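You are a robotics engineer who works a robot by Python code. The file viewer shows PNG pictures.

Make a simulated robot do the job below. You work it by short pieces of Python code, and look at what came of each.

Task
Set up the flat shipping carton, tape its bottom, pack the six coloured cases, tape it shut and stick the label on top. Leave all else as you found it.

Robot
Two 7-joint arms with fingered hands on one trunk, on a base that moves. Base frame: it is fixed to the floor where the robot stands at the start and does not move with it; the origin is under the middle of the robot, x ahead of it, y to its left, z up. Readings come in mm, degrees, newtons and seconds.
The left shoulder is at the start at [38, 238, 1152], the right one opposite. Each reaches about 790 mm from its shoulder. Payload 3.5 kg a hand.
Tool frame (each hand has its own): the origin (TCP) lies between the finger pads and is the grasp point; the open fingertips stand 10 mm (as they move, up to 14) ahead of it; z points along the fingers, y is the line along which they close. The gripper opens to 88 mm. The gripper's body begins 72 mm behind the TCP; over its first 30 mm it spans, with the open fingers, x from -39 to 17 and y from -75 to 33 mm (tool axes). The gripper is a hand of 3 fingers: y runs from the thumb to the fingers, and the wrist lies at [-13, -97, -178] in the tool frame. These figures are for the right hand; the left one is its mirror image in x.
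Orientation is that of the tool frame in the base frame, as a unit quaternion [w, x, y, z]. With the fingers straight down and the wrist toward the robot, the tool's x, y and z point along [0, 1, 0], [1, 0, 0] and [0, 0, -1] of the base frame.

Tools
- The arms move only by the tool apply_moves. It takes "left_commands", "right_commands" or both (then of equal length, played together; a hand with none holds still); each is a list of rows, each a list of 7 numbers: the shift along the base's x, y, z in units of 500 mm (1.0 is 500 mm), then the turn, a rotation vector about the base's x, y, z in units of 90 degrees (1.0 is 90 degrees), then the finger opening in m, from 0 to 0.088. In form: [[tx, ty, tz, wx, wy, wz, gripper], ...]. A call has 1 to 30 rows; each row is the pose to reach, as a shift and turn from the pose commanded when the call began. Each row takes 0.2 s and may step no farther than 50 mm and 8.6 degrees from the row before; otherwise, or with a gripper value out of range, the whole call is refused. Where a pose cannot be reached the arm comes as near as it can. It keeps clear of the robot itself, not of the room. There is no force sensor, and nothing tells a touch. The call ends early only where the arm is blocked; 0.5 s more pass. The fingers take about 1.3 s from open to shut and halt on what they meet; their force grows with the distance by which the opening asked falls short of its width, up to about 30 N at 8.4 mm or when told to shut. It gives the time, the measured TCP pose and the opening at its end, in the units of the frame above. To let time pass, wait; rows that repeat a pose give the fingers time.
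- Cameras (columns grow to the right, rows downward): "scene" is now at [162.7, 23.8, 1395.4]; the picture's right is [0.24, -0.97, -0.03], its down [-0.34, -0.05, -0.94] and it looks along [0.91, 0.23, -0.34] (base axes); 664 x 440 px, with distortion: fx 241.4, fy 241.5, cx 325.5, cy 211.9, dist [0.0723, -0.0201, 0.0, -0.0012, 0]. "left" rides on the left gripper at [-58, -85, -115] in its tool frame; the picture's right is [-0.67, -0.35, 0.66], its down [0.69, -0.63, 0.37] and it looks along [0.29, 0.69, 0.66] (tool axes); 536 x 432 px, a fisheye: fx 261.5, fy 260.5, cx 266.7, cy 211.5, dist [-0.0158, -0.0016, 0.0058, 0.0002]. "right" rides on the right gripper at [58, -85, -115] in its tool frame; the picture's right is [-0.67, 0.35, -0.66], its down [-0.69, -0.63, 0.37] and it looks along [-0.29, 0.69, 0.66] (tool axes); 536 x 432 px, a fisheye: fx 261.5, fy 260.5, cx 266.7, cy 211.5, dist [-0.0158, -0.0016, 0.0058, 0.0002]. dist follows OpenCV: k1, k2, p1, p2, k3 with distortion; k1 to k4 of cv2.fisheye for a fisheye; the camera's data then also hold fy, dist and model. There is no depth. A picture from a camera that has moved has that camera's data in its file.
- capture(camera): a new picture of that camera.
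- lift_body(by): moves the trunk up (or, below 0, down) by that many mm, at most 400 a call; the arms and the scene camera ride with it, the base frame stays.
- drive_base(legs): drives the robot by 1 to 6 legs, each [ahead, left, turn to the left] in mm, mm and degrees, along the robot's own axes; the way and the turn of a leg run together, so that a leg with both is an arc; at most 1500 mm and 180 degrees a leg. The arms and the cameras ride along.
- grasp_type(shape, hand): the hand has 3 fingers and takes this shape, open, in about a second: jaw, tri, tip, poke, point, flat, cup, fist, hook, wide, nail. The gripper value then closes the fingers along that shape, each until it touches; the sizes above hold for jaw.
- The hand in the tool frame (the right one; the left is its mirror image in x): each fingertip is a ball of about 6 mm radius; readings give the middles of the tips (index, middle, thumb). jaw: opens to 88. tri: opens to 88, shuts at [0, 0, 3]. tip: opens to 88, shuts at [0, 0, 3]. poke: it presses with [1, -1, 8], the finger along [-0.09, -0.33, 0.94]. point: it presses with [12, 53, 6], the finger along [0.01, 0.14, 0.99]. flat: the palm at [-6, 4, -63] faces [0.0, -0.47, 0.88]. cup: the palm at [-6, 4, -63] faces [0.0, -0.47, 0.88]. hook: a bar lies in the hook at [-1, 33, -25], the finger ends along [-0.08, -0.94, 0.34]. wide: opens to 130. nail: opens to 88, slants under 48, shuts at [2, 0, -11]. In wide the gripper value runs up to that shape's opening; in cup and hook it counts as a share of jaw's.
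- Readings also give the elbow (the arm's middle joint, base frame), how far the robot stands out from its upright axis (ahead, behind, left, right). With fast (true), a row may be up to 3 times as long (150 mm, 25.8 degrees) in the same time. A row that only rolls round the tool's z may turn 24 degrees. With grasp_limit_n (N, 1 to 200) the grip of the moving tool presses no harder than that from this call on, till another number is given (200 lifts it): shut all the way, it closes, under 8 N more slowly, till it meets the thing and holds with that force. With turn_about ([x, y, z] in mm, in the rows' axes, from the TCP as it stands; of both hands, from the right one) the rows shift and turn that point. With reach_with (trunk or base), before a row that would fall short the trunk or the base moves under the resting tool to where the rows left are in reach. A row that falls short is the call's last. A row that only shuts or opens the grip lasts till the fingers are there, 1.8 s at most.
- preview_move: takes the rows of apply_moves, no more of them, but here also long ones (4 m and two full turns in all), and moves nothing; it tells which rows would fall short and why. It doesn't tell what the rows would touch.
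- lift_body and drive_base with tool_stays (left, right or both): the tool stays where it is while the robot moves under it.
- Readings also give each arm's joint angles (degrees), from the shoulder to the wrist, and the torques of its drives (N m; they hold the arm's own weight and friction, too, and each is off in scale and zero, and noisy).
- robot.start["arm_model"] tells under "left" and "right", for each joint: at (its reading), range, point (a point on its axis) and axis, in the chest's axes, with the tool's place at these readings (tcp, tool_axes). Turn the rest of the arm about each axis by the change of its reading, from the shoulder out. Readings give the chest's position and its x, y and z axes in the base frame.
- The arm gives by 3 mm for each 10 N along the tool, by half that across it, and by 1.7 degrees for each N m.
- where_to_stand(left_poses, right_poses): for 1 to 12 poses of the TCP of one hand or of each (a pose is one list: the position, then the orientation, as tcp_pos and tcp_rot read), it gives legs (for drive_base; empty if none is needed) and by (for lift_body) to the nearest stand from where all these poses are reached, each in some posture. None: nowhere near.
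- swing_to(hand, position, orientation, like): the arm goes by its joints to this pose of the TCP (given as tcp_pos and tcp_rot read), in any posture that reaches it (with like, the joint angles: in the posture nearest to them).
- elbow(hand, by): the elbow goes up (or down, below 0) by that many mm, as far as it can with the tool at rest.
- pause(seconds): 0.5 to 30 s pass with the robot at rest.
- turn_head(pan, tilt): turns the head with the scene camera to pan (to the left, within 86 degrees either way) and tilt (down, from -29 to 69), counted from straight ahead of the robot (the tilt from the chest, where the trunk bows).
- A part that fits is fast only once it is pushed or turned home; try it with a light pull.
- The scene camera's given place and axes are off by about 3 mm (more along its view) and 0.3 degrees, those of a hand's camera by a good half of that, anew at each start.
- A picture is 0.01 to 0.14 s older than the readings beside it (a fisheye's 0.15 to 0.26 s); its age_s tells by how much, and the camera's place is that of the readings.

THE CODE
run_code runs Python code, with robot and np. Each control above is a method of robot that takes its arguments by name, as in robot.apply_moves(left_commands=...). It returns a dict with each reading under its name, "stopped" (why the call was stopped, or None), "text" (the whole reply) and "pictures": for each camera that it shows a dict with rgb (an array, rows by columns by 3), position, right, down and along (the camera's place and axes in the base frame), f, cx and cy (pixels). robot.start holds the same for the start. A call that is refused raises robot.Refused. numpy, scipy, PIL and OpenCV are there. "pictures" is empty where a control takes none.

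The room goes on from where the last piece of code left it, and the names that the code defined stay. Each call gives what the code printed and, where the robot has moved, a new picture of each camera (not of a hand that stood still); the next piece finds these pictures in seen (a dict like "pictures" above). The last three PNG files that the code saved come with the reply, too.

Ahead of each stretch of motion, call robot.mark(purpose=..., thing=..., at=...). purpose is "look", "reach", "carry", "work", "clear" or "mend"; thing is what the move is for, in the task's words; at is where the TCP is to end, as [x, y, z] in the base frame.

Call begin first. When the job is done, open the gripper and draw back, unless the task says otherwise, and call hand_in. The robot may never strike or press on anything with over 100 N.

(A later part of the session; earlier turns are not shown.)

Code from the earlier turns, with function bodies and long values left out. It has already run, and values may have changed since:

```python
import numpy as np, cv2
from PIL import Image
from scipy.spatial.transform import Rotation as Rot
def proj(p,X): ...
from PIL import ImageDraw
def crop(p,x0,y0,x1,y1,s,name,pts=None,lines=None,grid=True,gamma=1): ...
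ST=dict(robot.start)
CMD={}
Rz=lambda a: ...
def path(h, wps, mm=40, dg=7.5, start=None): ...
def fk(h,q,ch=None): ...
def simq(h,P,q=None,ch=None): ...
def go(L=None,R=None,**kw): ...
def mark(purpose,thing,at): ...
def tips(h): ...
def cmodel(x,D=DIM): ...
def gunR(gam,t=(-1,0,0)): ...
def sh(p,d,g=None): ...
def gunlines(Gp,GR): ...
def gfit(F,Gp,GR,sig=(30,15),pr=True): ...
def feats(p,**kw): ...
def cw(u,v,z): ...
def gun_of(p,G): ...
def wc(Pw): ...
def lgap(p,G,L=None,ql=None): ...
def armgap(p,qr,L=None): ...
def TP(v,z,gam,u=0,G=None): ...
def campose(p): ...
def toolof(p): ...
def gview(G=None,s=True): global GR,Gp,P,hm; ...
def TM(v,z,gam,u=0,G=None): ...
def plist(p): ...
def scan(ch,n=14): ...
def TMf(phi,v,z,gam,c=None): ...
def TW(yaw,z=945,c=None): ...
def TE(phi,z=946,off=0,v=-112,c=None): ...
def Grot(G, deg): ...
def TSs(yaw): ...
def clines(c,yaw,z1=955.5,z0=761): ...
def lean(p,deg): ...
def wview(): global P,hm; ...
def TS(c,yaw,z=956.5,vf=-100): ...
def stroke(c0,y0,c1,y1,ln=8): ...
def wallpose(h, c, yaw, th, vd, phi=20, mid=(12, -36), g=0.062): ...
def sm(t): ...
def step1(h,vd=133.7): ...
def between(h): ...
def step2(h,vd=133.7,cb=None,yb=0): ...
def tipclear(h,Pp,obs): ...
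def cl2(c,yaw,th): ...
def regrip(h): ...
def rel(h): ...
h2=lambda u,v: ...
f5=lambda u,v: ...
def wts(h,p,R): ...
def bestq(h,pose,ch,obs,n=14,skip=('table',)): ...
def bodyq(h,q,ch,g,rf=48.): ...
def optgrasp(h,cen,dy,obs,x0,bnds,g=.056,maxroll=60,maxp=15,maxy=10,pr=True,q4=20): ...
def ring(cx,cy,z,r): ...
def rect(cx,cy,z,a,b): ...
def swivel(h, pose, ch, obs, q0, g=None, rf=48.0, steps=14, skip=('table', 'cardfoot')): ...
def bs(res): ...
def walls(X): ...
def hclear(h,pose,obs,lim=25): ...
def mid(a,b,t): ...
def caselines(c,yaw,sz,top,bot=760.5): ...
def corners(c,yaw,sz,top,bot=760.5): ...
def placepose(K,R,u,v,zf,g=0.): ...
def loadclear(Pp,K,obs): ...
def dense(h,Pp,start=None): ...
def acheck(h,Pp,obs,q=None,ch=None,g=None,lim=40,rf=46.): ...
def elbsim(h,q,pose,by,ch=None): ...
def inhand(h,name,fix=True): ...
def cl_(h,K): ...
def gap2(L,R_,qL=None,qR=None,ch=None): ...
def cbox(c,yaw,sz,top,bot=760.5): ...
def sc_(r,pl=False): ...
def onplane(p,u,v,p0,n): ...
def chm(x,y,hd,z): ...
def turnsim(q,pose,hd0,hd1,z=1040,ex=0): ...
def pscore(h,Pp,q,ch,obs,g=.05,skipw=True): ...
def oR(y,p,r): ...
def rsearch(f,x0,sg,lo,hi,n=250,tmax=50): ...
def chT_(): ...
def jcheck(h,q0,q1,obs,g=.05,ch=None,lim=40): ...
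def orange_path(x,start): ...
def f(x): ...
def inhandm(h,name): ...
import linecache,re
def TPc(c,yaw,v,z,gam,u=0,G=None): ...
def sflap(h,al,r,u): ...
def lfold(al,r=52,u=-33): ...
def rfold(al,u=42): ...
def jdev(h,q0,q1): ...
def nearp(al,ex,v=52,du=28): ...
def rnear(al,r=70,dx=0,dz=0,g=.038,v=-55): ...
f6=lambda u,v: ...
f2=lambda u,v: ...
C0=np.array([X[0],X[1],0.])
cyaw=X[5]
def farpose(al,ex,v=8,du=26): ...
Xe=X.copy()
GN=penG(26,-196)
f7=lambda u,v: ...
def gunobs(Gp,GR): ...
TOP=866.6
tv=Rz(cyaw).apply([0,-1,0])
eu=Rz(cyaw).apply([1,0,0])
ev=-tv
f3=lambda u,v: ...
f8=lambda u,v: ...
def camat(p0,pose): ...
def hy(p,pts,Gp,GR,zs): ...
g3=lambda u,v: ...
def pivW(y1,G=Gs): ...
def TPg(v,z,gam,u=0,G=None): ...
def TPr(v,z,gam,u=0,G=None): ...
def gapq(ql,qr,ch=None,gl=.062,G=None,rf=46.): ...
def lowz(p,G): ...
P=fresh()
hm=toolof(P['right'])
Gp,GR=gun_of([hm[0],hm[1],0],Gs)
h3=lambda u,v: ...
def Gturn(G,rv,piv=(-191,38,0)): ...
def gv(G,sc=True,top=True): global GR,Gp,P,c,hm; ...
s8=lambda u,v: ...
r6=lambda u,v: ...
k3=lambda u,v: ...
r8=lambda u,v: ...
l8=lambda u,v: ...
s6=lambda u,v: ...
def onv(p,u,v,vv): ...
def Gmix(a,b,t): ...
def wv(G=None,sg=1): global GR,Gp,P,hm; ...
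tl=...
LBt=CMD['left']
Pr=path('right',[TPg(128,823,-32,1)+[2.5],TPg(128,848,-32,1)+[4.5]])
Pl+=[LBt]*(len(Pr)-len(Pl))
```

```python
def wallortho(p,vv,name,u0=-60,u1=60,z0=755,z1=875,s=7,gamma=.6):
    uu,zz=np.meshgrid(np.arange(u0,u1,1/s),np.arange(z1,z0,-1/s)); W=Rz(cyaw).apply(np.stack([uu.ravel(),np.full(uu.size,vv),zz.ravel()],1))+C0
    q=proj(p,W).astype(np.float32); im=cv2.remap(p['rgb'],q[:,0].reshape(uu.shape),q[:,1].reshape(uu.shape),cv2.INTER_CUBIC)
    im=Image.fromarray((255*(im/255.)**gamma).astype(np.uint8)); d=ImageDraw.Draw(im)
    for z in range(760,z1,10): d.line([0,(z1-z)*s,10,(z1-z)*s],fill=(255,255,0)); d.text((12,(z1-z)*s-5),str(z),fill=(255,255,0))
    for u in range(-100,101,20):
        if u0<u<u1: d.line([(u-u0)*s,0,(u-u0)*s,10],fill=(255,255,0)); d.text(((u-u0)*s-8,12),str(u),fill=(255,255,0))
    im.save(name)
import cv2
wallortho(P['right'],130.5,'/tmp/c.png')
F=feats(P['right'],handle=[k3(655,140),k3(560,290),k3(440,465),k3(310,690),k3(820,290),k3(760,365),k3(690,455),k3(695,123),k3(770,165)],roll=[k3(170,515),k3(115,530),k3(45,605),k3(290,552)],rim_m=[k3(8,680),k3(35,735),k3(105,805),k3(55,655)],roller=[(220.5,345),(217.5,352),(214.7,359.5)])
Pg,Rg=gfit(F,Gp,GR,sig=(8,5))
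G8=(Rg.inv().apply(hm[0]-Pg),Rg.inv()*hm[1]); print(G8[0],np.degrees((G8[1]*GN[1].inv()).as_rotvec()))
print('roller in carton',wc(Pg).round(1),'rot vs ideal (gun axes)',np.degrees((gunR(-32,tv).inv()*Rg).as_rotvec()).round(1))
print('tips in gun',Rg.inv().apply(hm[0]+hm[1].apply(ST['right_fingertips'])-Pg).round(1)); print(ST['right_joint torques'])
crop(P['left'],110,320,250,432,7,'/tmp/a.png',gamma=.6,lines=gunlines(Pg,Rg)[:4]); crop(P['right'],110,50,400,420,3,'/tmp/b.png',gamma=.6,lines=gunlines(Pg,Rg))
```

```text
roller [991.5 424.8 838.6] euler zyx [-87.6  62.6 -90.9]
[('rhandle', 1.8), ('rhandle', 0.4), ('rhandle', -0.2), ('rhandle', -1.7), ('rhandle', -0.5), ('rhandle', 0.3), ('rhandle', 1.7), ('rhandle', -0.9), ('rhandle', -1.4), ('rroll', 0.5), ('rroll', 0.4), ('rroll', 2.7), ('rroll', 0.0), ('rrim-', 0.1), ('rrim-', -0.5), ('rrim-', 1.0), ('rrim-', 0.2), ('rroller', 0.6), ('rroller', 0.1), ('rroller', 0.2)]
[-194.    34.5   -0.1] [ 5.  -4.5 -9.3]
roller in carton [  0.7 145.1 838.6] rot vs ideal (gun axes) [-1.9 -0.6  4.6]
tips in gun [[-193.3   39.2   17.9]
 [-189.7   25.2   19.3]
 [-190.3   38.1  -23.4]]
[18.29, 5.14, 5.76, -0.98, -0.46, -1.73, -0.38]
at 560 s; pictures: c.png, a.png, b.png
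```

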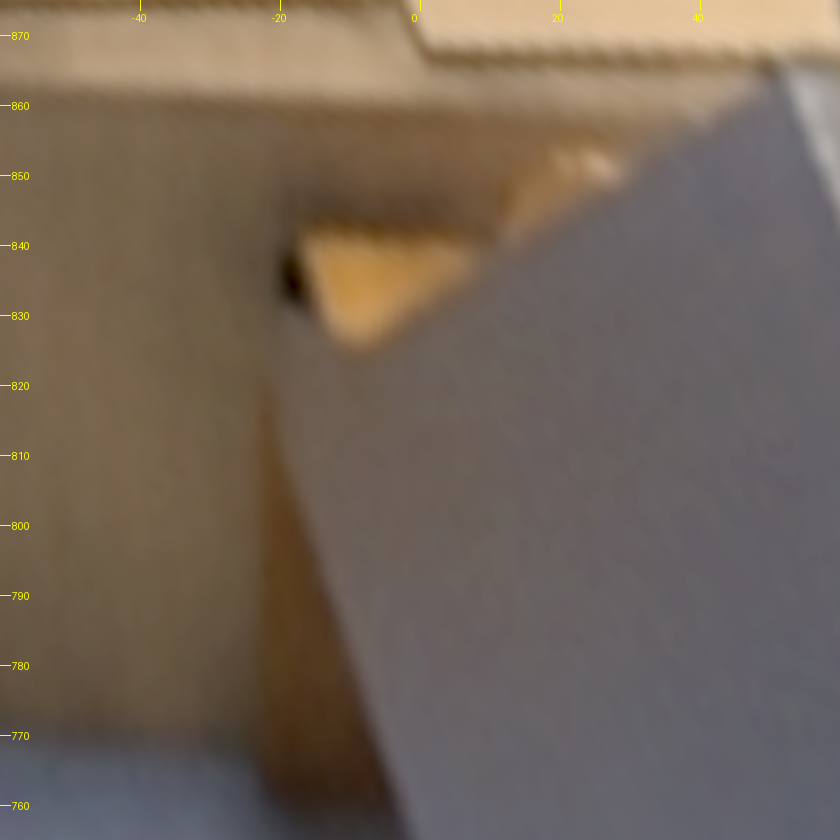

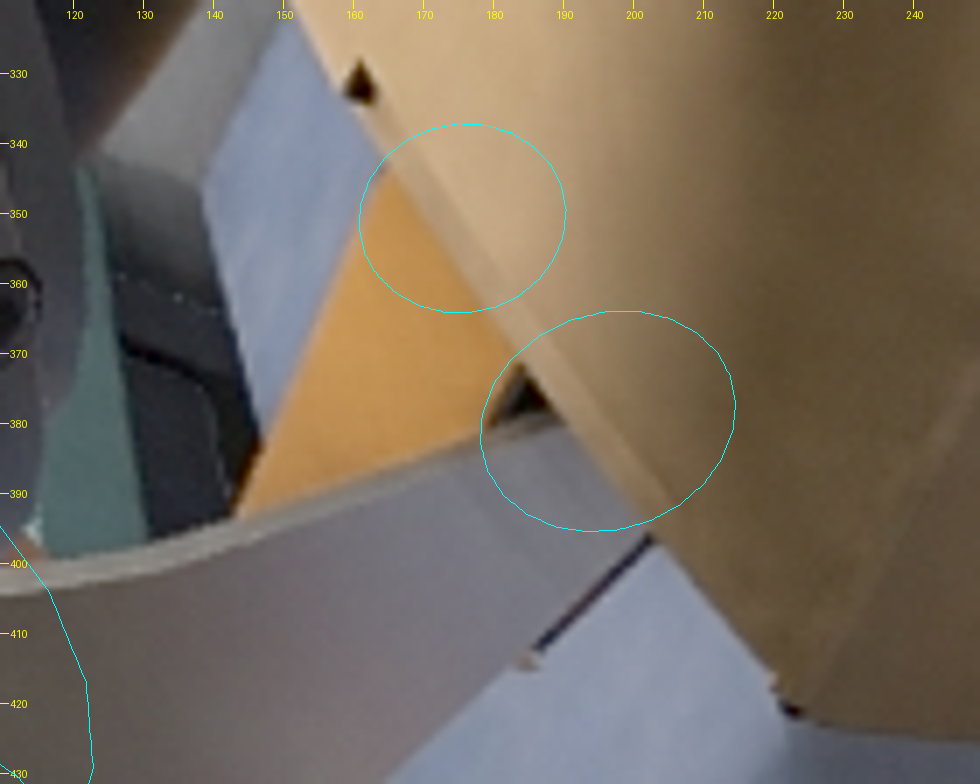

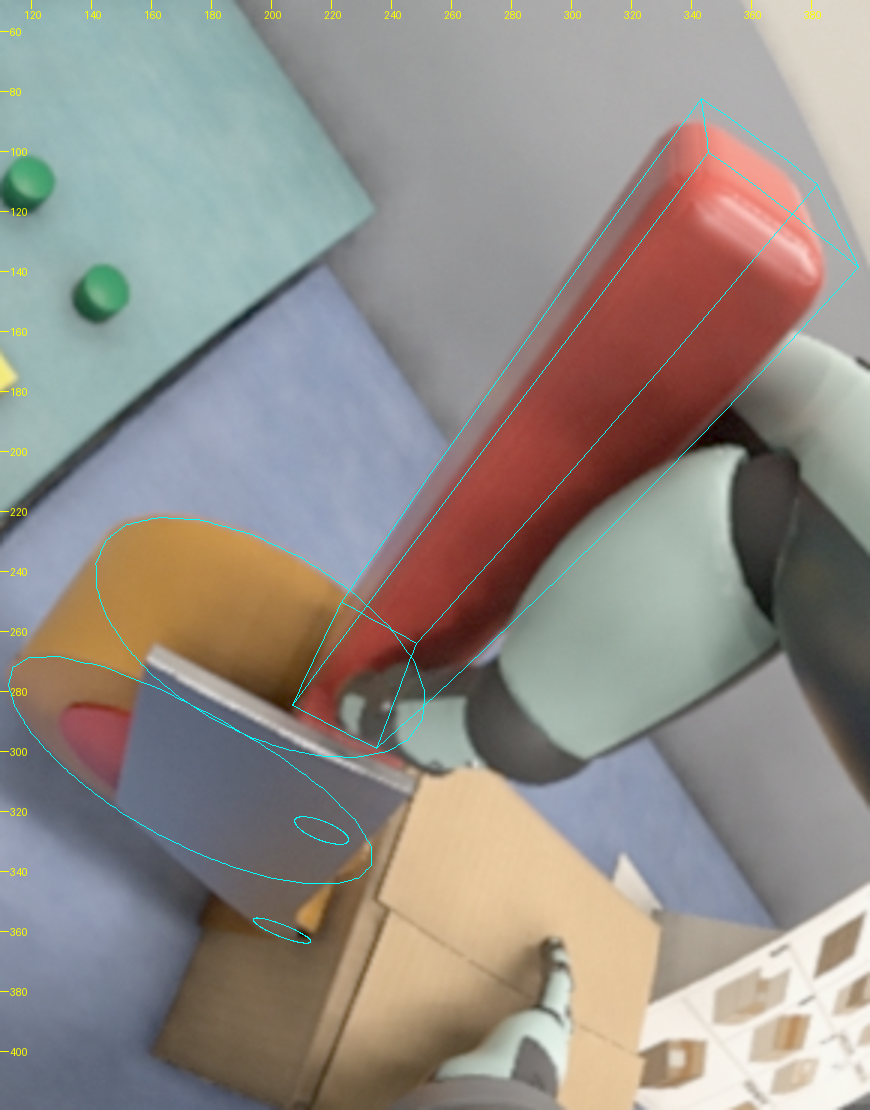

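```python
r=go(R=path('right',[TPg(128,861,-32,1)+[4.5]])); wv(G8); print(ST['right_joint torques'])
wallortho(P['right'],130.5,'/tmp/c.png')
```

```text
right pos [ 986.8  542.1 1007. ] err [ 0.8 -0.1  1.4] [ 0.3  0.7 -0.2] w 25.8 q [ 105.4   10.2  -81.3   79.9   99.  -122.9  139. ] elbow [ 891.9  274.4 1209.8]
base [519.0, 356.7, 10.8] chest [522.7, 356.4, 1166.7] t 561.5
roller by hand pose [ -0.5 144.9 850.3] [[5.3, 17.4, 3.9], [-9.1, 19.7, 3.5], [1.2, -23.7, 2.1]]
[18.89, 4.73, 5.59, -0.97, -0.43, -1.74, -0.52]
at 561 s; pictures: scene, right, a.png, b.png, c.png
```

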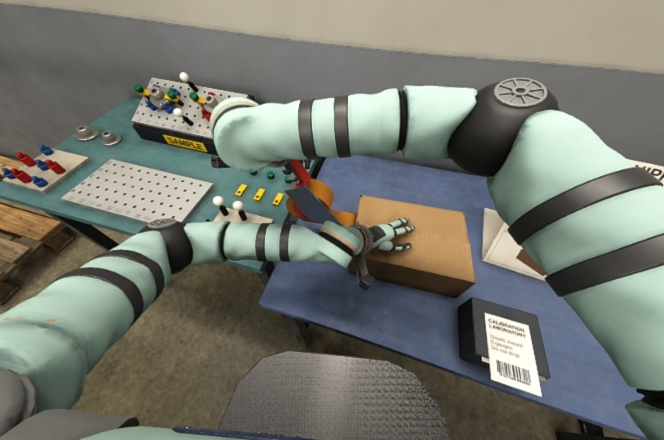

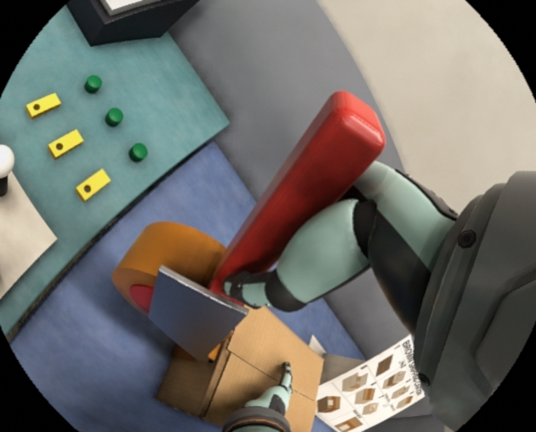

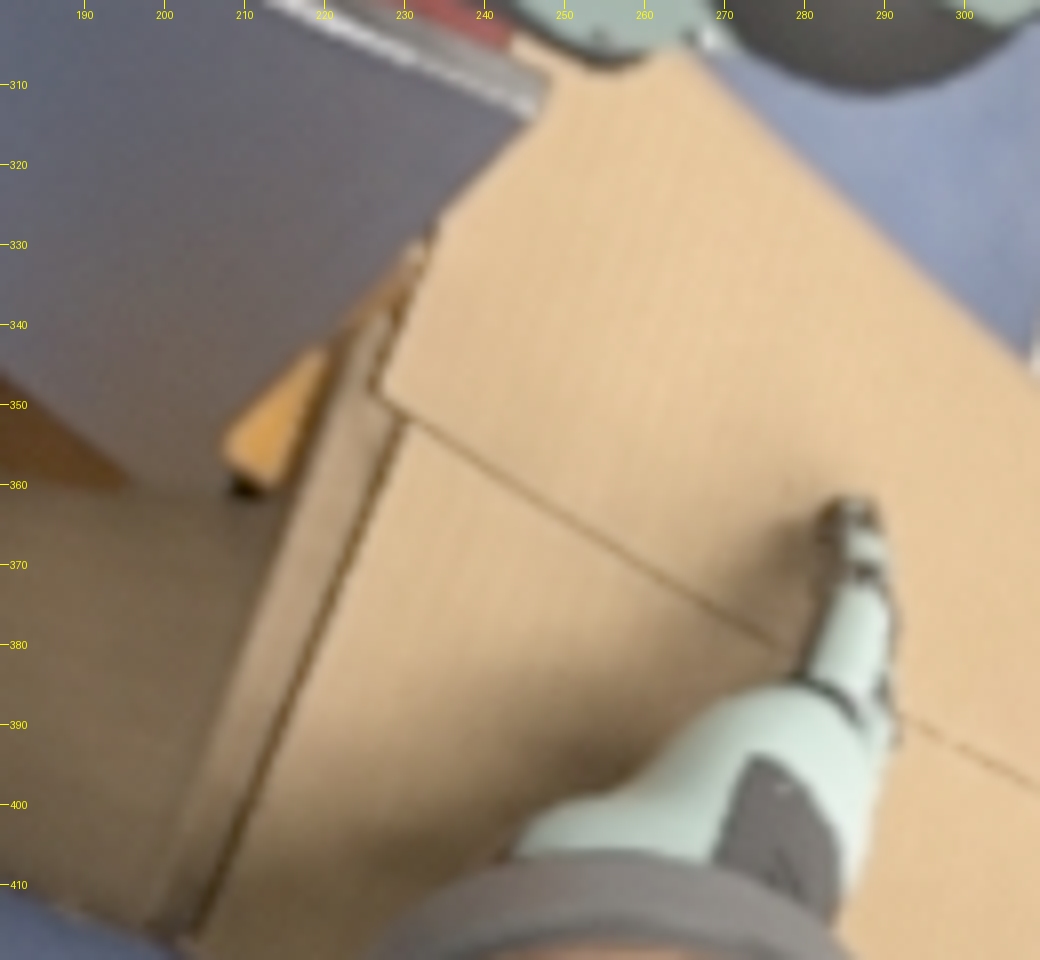

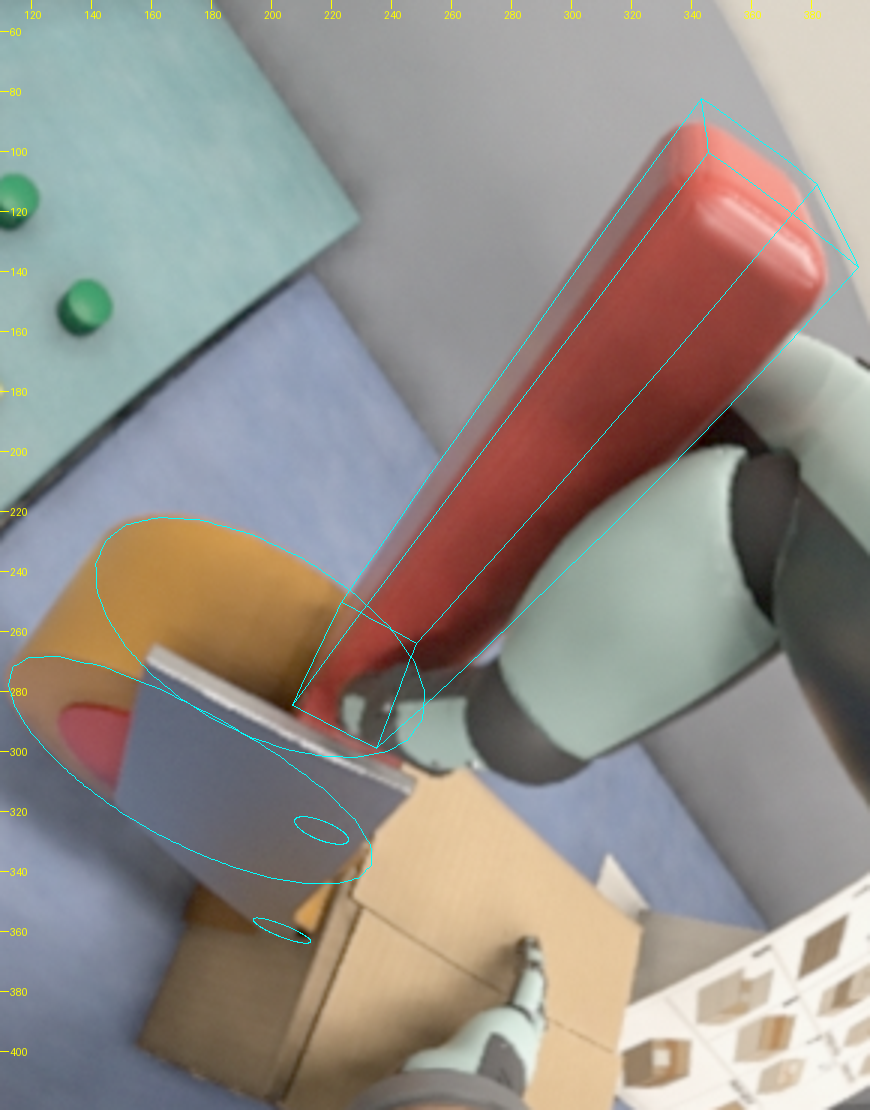

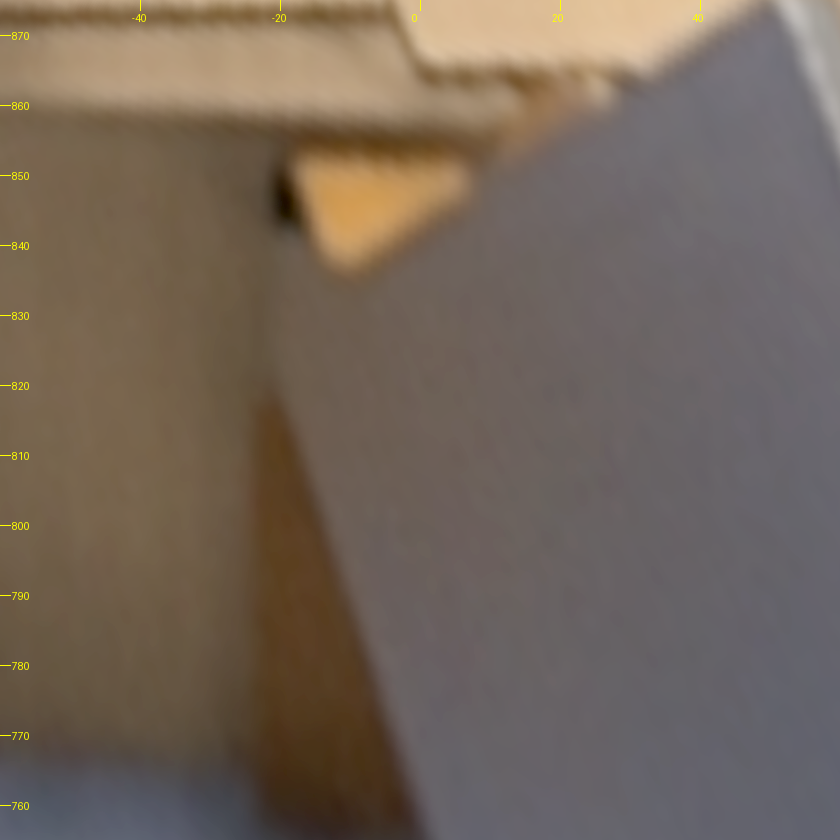

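```python
cells={int(k[4:]):''.join(v[2]) for k,v in linecache.cache.items() if re.fullmatch(r'code\d+',k)}
print(wc(gun_of(CMD['right'],G8)[0]).round(1))
Gl=G8
Pr=path('right',[TPg(148,845,-28.5,0)+[4],TPg(148,816,-31,0)+[10]])
mark('mend','tape leg on the left end wall',Pr[-1][0])
print(gapq(np.array(ST['left_joint angles']),simq('right',Pr)[0][-1]))
r=go(R=Pr+[Pr[-1]],grasp_limit_n=22); wv(G8); print(ST['right_joint torques'])
```

```text
[  2.3 142.  849.9]
((54, 'fore', 'wrist'), (66, 'ring', [-100.0, 0.0, -25.0]))
right pos [987.1 557.4 965.3] err [-0.6  0.4  0.8] [-0.3  0.2  0.1] w 22.5 q [ 103.     2.4  -84.5   69.3   95.9 -121.6  136.2] elbow [ 875.2  305.5 1183.7]
base [519.0, 356.7, 10.8] chest [522.6, 356.3, 1166.7] t 563.6
roller by hand pose [ -0.  149.9 817.4] [[5.2, 18.3, 3.8], [-10.4, 17.2, 3.0], [-0.2, -22.3, 2.0]]
[18.1, 4.49, 5.19, -0.2, -0.51, -1.07, -0.05]
at 564 s; pictures: scene, right, a.png, b.png
```

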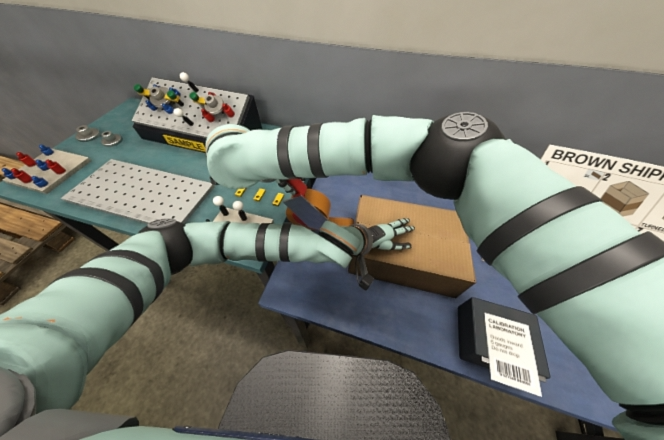

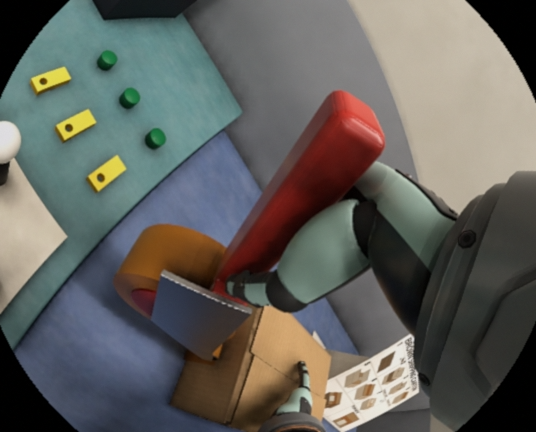

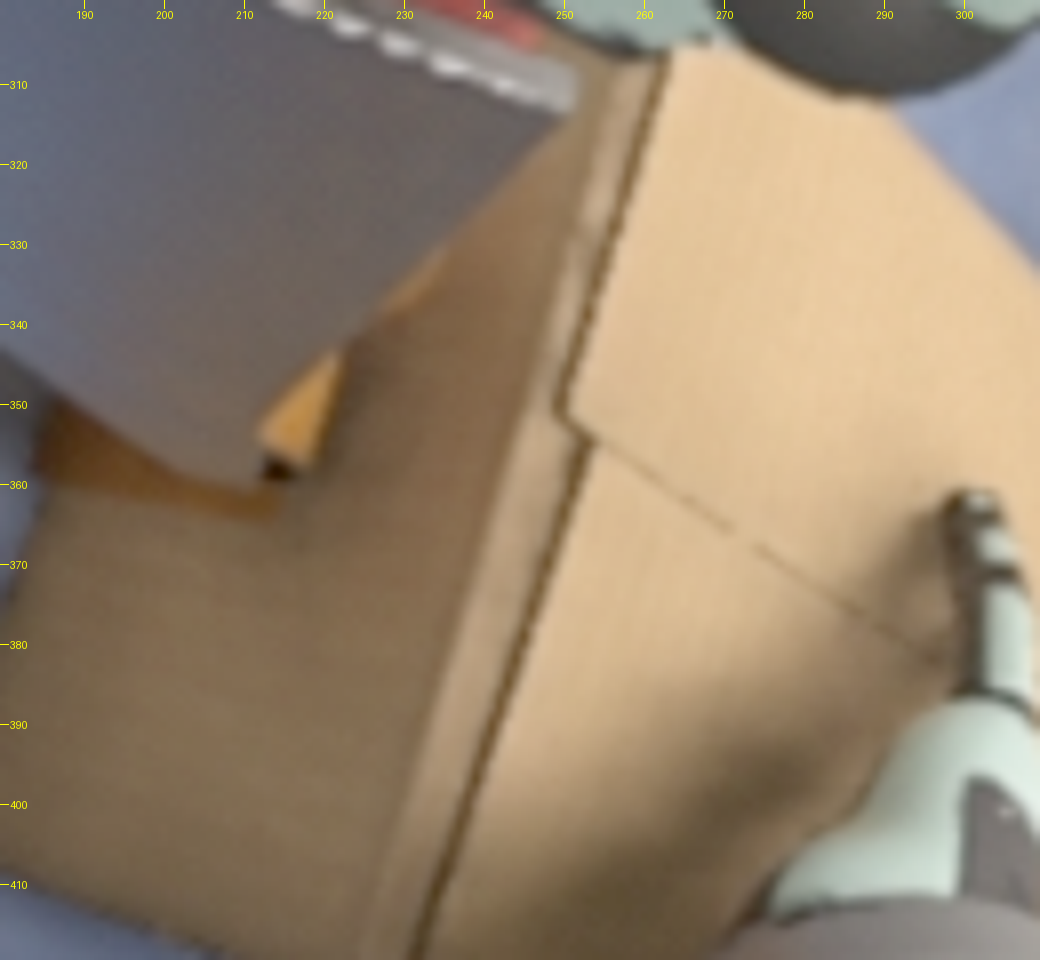

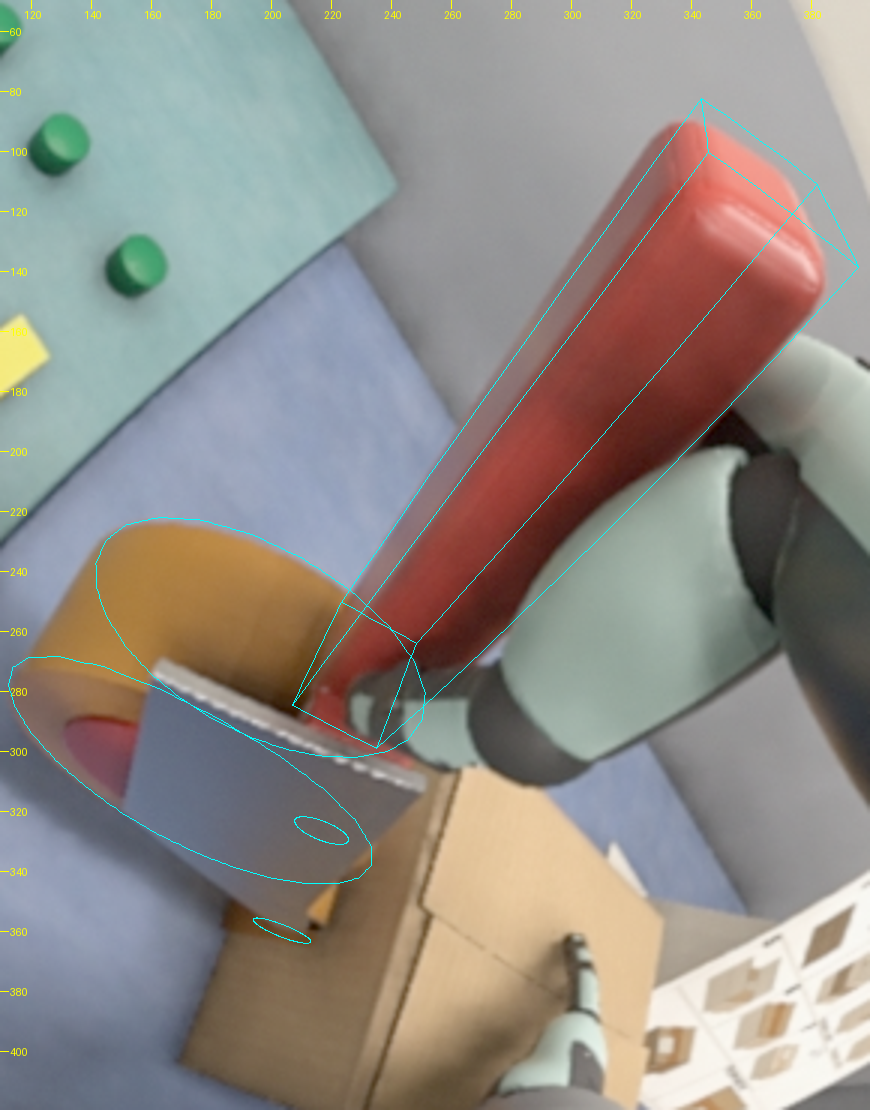

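```python
def refit(F,G,gam,t=None,sig=(6,5)):
    global Pg,Rg
    Gp,GR=gun_of([hm[0],hm[1],0],G); Pg,Rg=gfit(F,Gp,GR,sig=sig)
    Gn=(Rg.inv().apply(hm[0]-Pg),Rg.inv()*hm[1]); print(Gn[0].round(1),np.degrees((Gn[1]*GN[1].inv()).as_rotvec()).round(1))
    print('roller in carton',wc(Pg).round(1),'rot vs ideal (gun axes)',np.degrees((gunR(gam,tv if t is None else t).inv()*Rg).as_rotvec()).round(1))
    print('tips in gun',Rg.inv().apply(hm[0]+hm[1].apply(ST['right_fingertips'])-Pg).round(1).tolist())
    crop(P['right'],110,50,400,420,3,'/tmp/b.png',gamma=.6,lines=gunlines(Pg,Rg)); return Gn
F=feats(P['right'],handle=[k3(648,148),k3(555,292),k3(435,470),k3(305,700),k3(822,290),k3(760,365),k3(690,455),k3(685,121),k3(770,160)],roll=[k3(180,520),k3(125,537),k3(55,608),k3(295,555)],rim_m=[k3(17,690),k3(45,745),k3(112,808),k3(65,662)],roller=[(222.5,345),(220.5,351),(218.3,357.5)])
G9=refit(F,G8,-31)
def wrenchF(q,dtau,Pw):
    p,R,pts,axs=fk('right',np.array(q,float)); J=np.cross(axs,np.array(Pw)-pts)/1000; return J
J=wrenchF(ST['right_joint angles'],0,Pg); print((J@ev).round(3),(J@[0,0,1]).round(3),(J@eu).round(3))
crop(P['right'],200,240,300,330,10,'/tmp/a.png',gamma=.55)
```

```text
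roller [991.3 427.1 819.3] euler zyx [-87.6  58.  -89. ]
[('rhandle', 1.3), ('rhandle', 0.5), ('rhandle', 0.3), ('rhandle', -0.4), ('rhandle', -0.1), ('rhandle', 0.3), ('rhandle', 1.6), ('rhandle', -0.4), ('rhandle', -0.5), ('rroll', 0.5), ('rroll', -0.8), ('rroll', 1.8), ('rroll', 0.4), ('rrim-', -0.9), ('rrim-', -0.1), ('rrim-', 1.0), ('rrim-', -0.0), ('rroller', -0.3), ('rroller', 0.0), ('rroller', 0.3)]
[-194.1   34.9    0.9] [ 4.6 -3.9 -8.5]
roller in carton [  0.5 147.4 819.3] rot vs ideal (gun axes) [ 0.  -0.6 -1. ]
tips in gun [[-193.4, 39.6, 19.7], [-189.4, 24.6, 17.8], [-190.5, 37.0, -21.1]]
[ 0.2 -0.3  0.3  0.1 -0.1  0.2  0.1] [ 0.4  0.1  0.1 -0.  -0.1 -0.2 -0.1] [ 0.3  0.4 -0.2 -0.2 -0.3 -0.2 -0. ]
at 564 s; pictures: b.png, a.png
```

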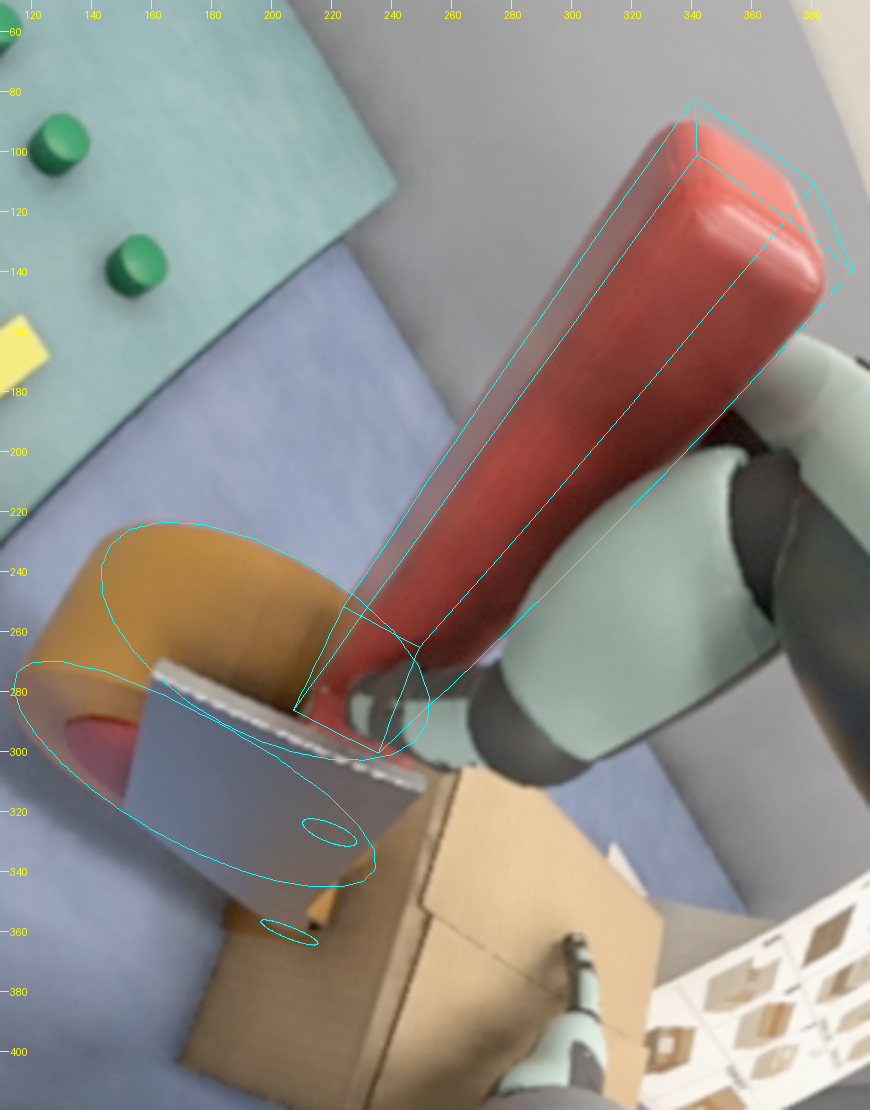

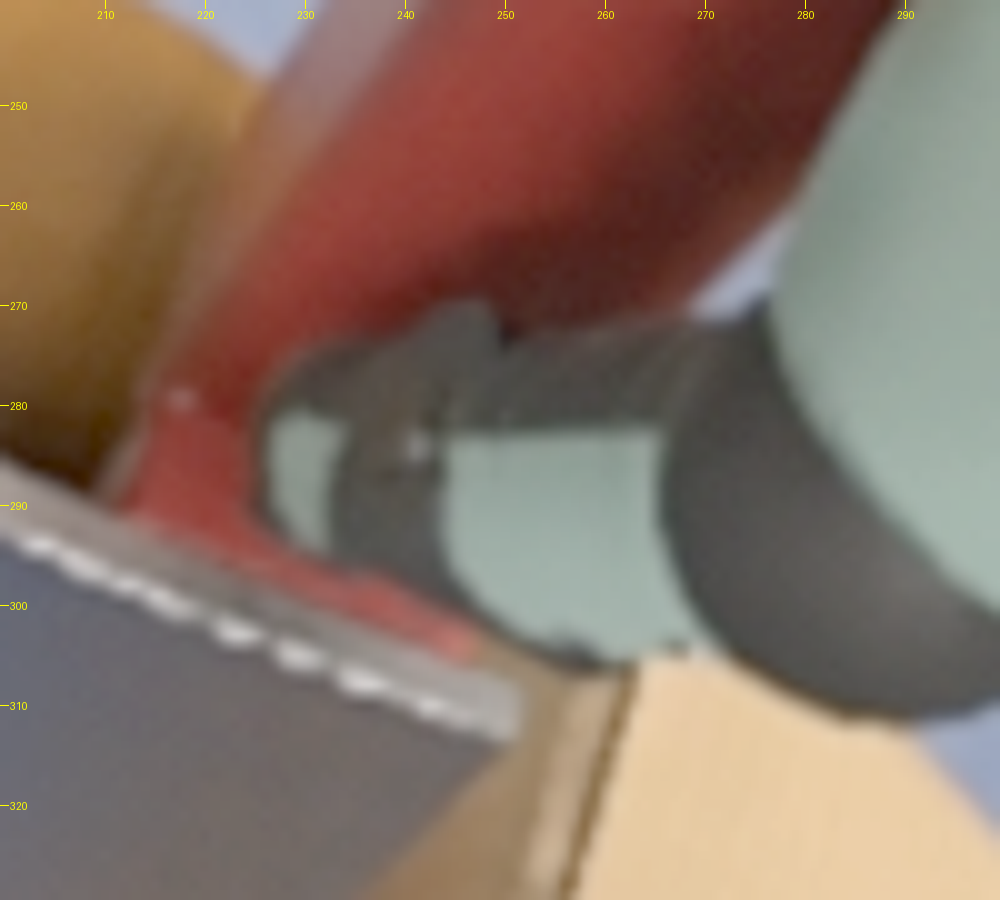

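```python
Gl=G9; tau0=np.array(ST['right_joint torques']); Jv=wrenchF(ST['right_joint angles'],0,Pg)@ev; print([round(float(x),3) for x in Jv])
r=go(R=path('right',[TPg(147,819,-32,0)+[3],TPg(145,819,-32,0)+[1],TPg(134,819,-32,0)+[2.8]]),grasp_limit_n=200); wv(G9)
print((np.array(ST['right_joint torques'])-tau0).round(2),(-(np.array(ST['right_joint torques'])-tau0)/Jv).round(1))
```

```text
[0.184, -0.298, 0.331, 0.074, -0.055, 0.24, 0.128]
right pos [989.4 547.1 964.5] err [ 0.4  1.  -0.6] [-0.   0.6  0.1] w 19.0 q [ 102.7    4.9  -84.4   72.2   96.9 -121.8  136.7] elbow [ 884.4  295.2 1186.1]
base [519.0, 356.7, 10.8] chest [522.8, 356.3, 1166.7] t 565.5
roller by hand pose [ -1.  136.4 821. ] [[8.2, 21.2, 4.0], [-9.1, 8.2, -0.9], [2.4, -18.4, 2.3]]
[-0.3  0.5  0.2 -0.4  0.1 -0.2 -0.2] [ 1.6  1.6 -0.6  4.8  1.6  1.   1.4]
at 565 s; pictures: scene, right, left, a.png, b.png
```

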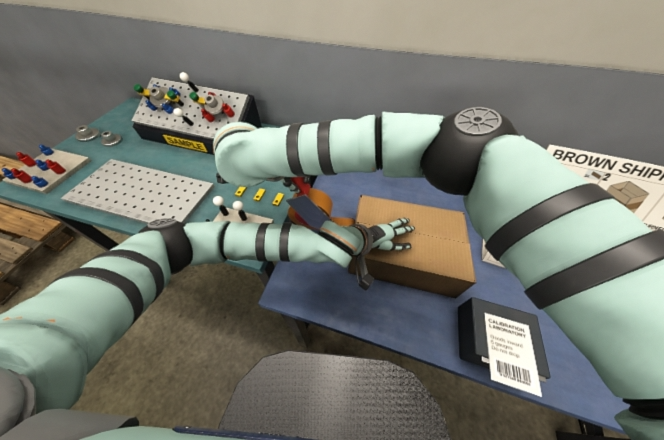

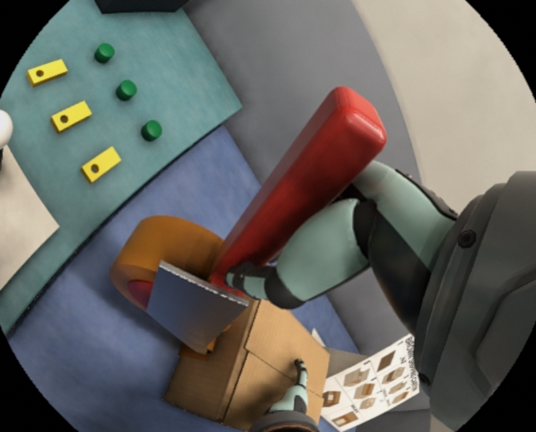

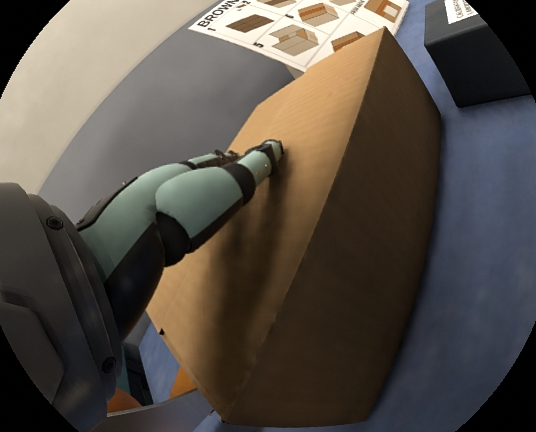

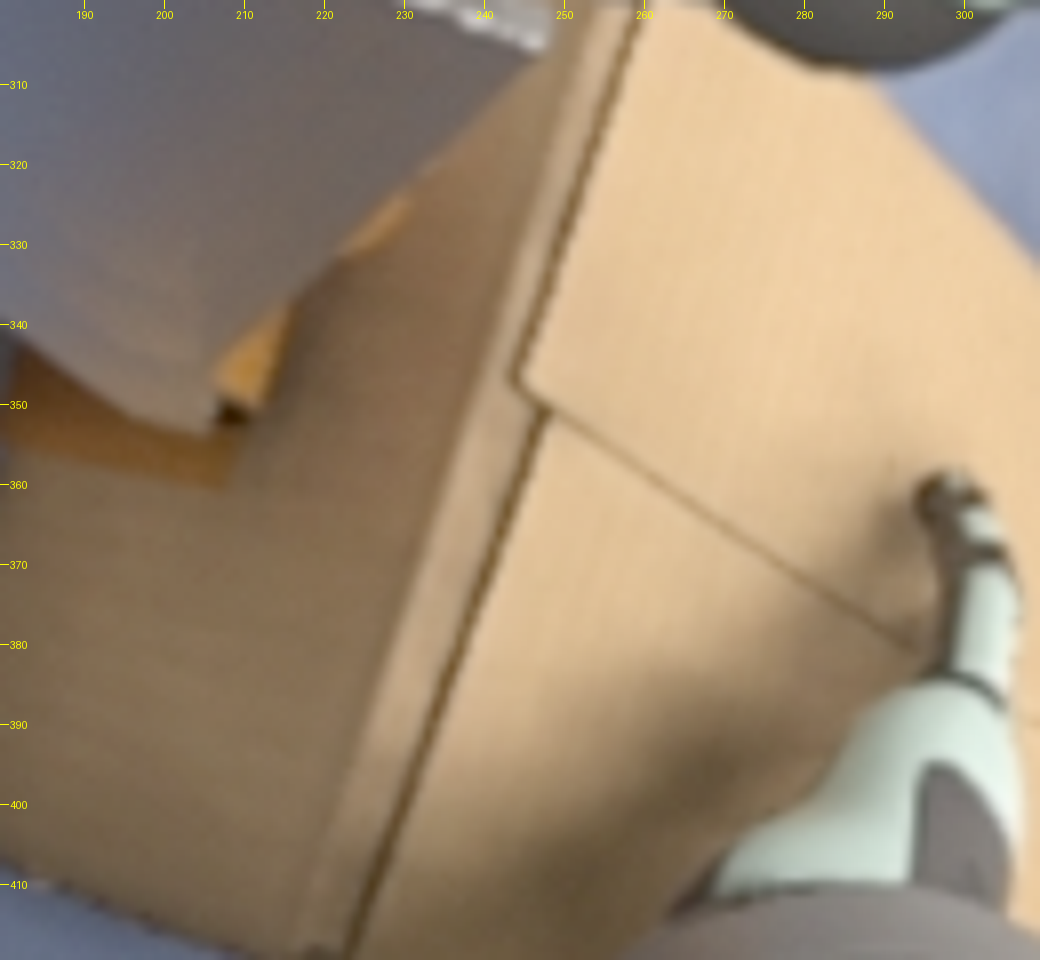

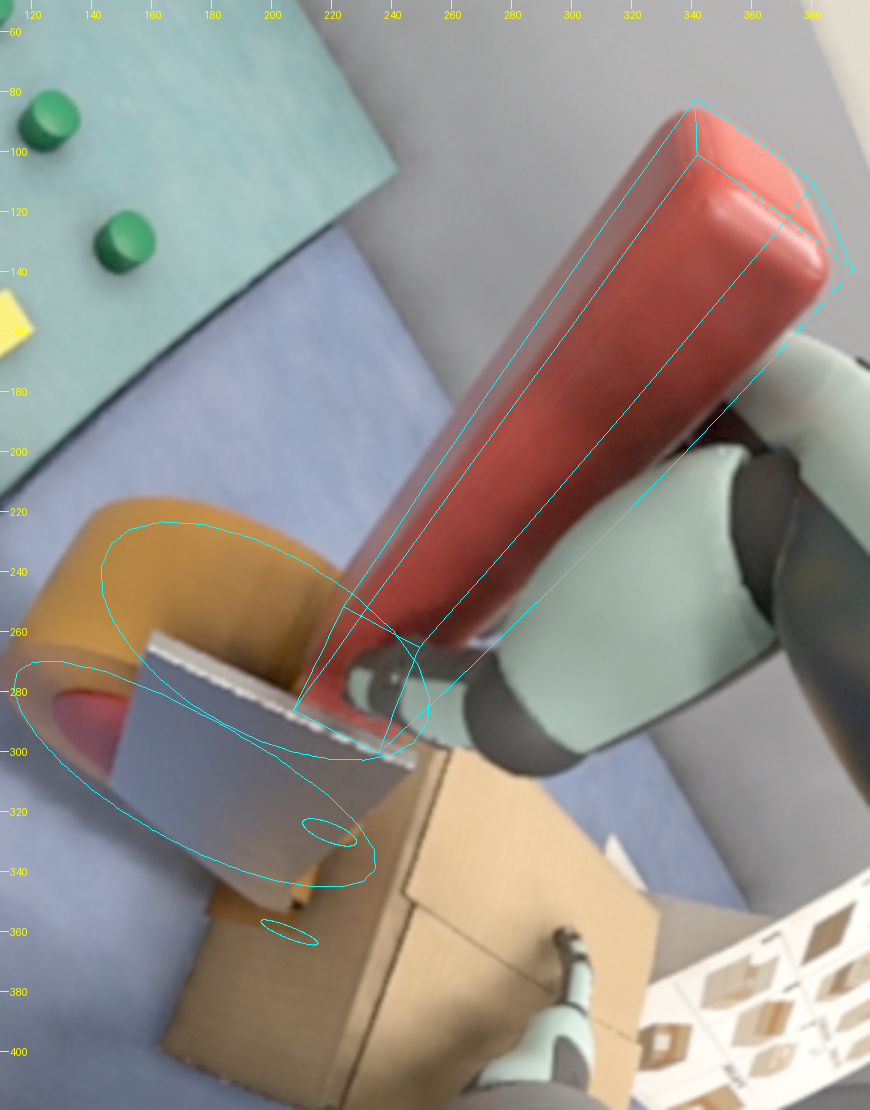

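```python
F=feats(P['right'],handle=[k3(652,135),k3(555,278),k3(430,455),k3(300,680),k3(828,280),k3(765,355),k3(690,440),k3(690,108),k3(775,150),k3(470,625)],roll=[k3(160,496),k3(105,512),k3(38,590),k3(285,535)],rim_m=[k3(0,670),k3(25,725),k3(98,792),k3(45,642)],roller=[(216.7,338.5),(214.7,344),(212.5,349.5)])
G10=refit(F,G9,-32)
crop(P['scene'],275,165,365,235,10,'/tmp/a.png',gamma=.6,lines=gunlines(Pg,Rg))
crop(P['left'],90,330,250,432,6,'/tmp/c.png',gamma=.6,lines=gunlines(Pg,Rg))
```

```text
roller [994.9 425.3 816. ] euler zyx [-88.8  60.2 -92.8]
[('rhandle', 1.5), ('rhandle', 0.3), ('rhandle', -0.5), ('rhandle', -0.8), ('rhandle', -0.1), ('rhandle', 0.7), ('rhandle', 1.6), ('rhandle', -0.3), ('rhandle', -1.1), ('rhandle', -1.1), ('rroll', 0.8), ('rroll', 0.1), ('rroll', 1.6), ('rroll', 0.1), ('rrim-', -0.8), ('rrim-', 0.1), ('rrim-', 1.1), ('rrim-', 0.1), ('rroller', 0.4), ('rroller', 0.3), ('rroller', -0.0)]
[-192.4   31.8   -2.2] [  6.9  -3.6 -10.7]
roller in carton [  4.1 145.6 816. ] rot vs ideal (gun axes) [-2.7  0.   2.2]
tips in gun [[-192.3, 38.2, 20.0], [-191.5, 21.9, 5.1], [-189.5, 36.8, -19.9]]
at 565 s; pictures: b.png, a.png, c.png
```

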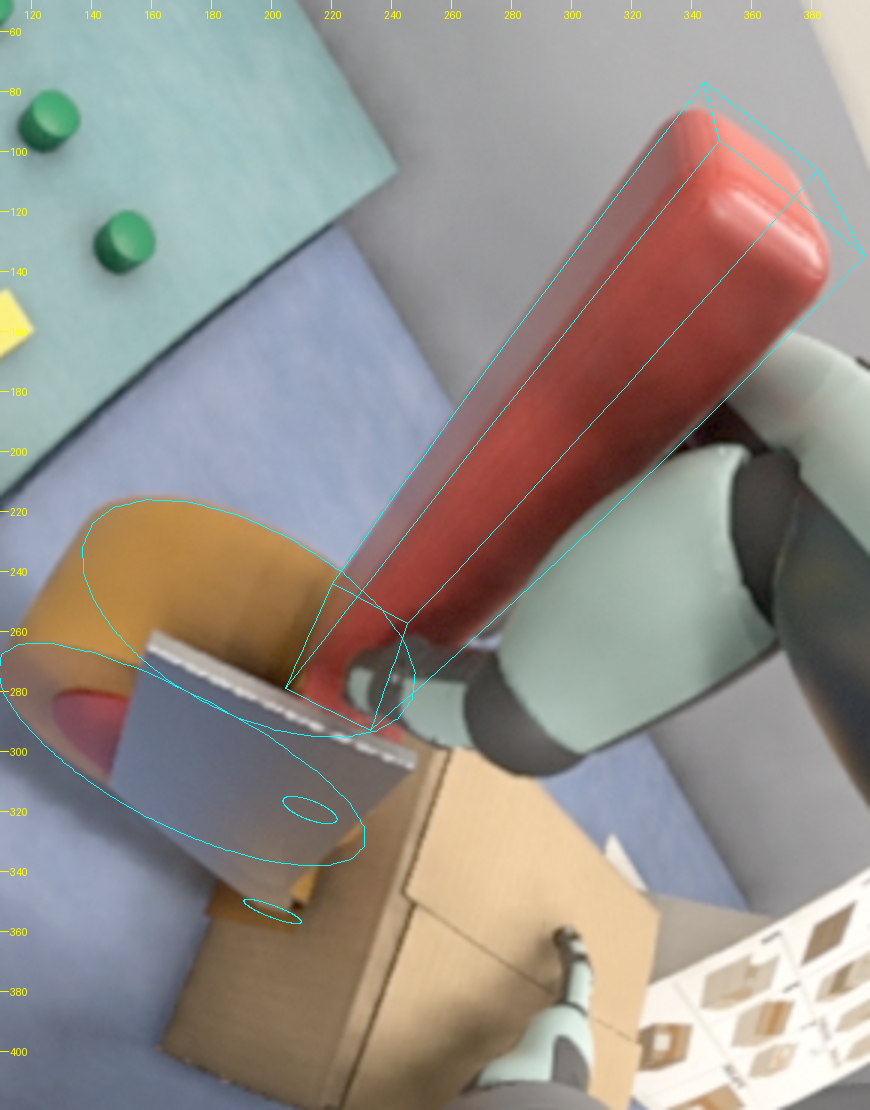

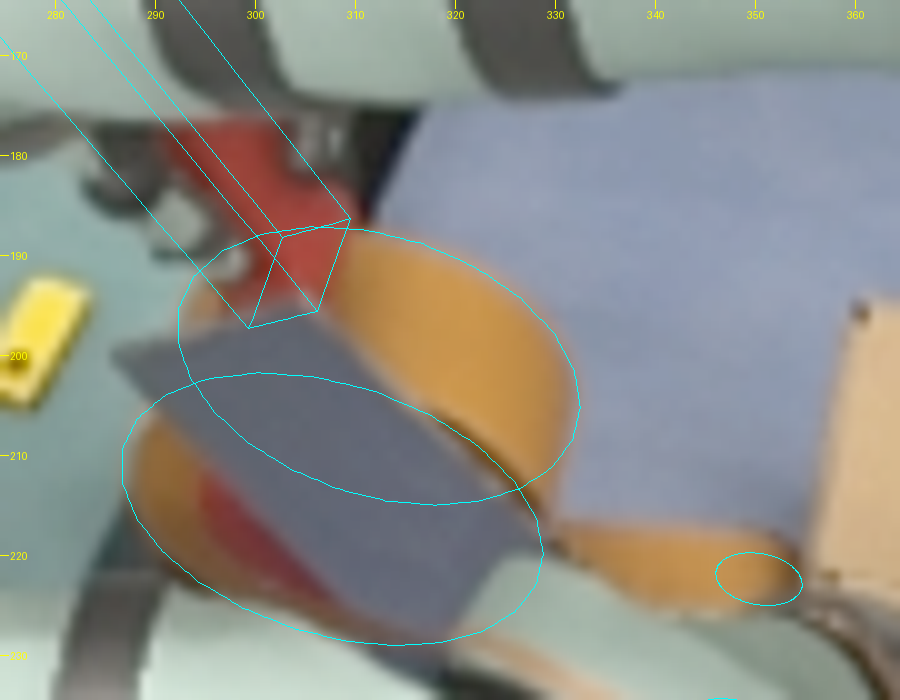

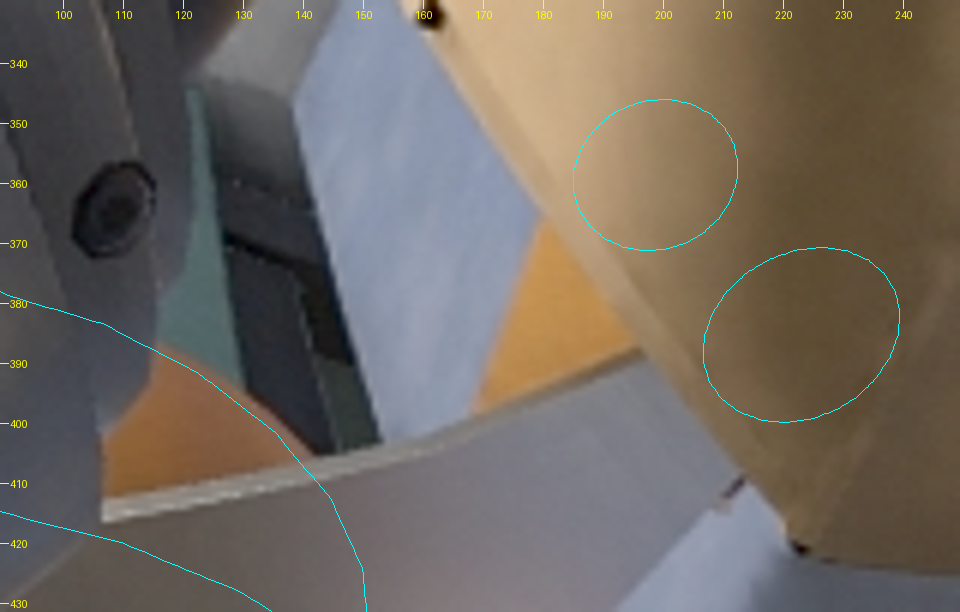

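```python
Gl=G10; print(wc(gun_of(CMD['right'],G10)[0]).round(1))
def frc(t0=None,d=None):
    dt=np.array(ST['right_joint torques'])-(tau0 if t0 is None else t0); J=wrenchF(ST['right_joint angles'],0,Gp)@(ev if d is None else d); print('dtau',dt.round(2).tolist(),'F6,F7',(-dt/J)[5:].round(1))
Pprev=P
r=go(R=path('right',[TPg(136.5,817,-31,2)+[2]])); wv(G10); frc()
```

```text
[  5.2 143.1 814.1]
right pos [988.1 545.4 965.8] err [0.1 3.  0.2] [ 0.9  0.5 -0.2] w 19.9 q [ 103.5    4.2  -85.6   72.    98.9 -123.6  140.5] elbow [ 883.   299.1 1189.3]
base [519.0, 356.7, 10.8] chest [523.4, 357.7, 1166.6] t 566.4
roller by hand pose [  0.3 142.4 815.1] [[1.2, 21.4, 4.2], [-8.5, 7.1, -1.1], [4.6, -18.0, 2.5]]
dtau [-1.17, 0.71, -1.07, -0.39, 0.05, -1.15, -0.58] F6,F7 [4.9 4.5]
at 566 s; pictures: scene, left, a.png, b.png
```

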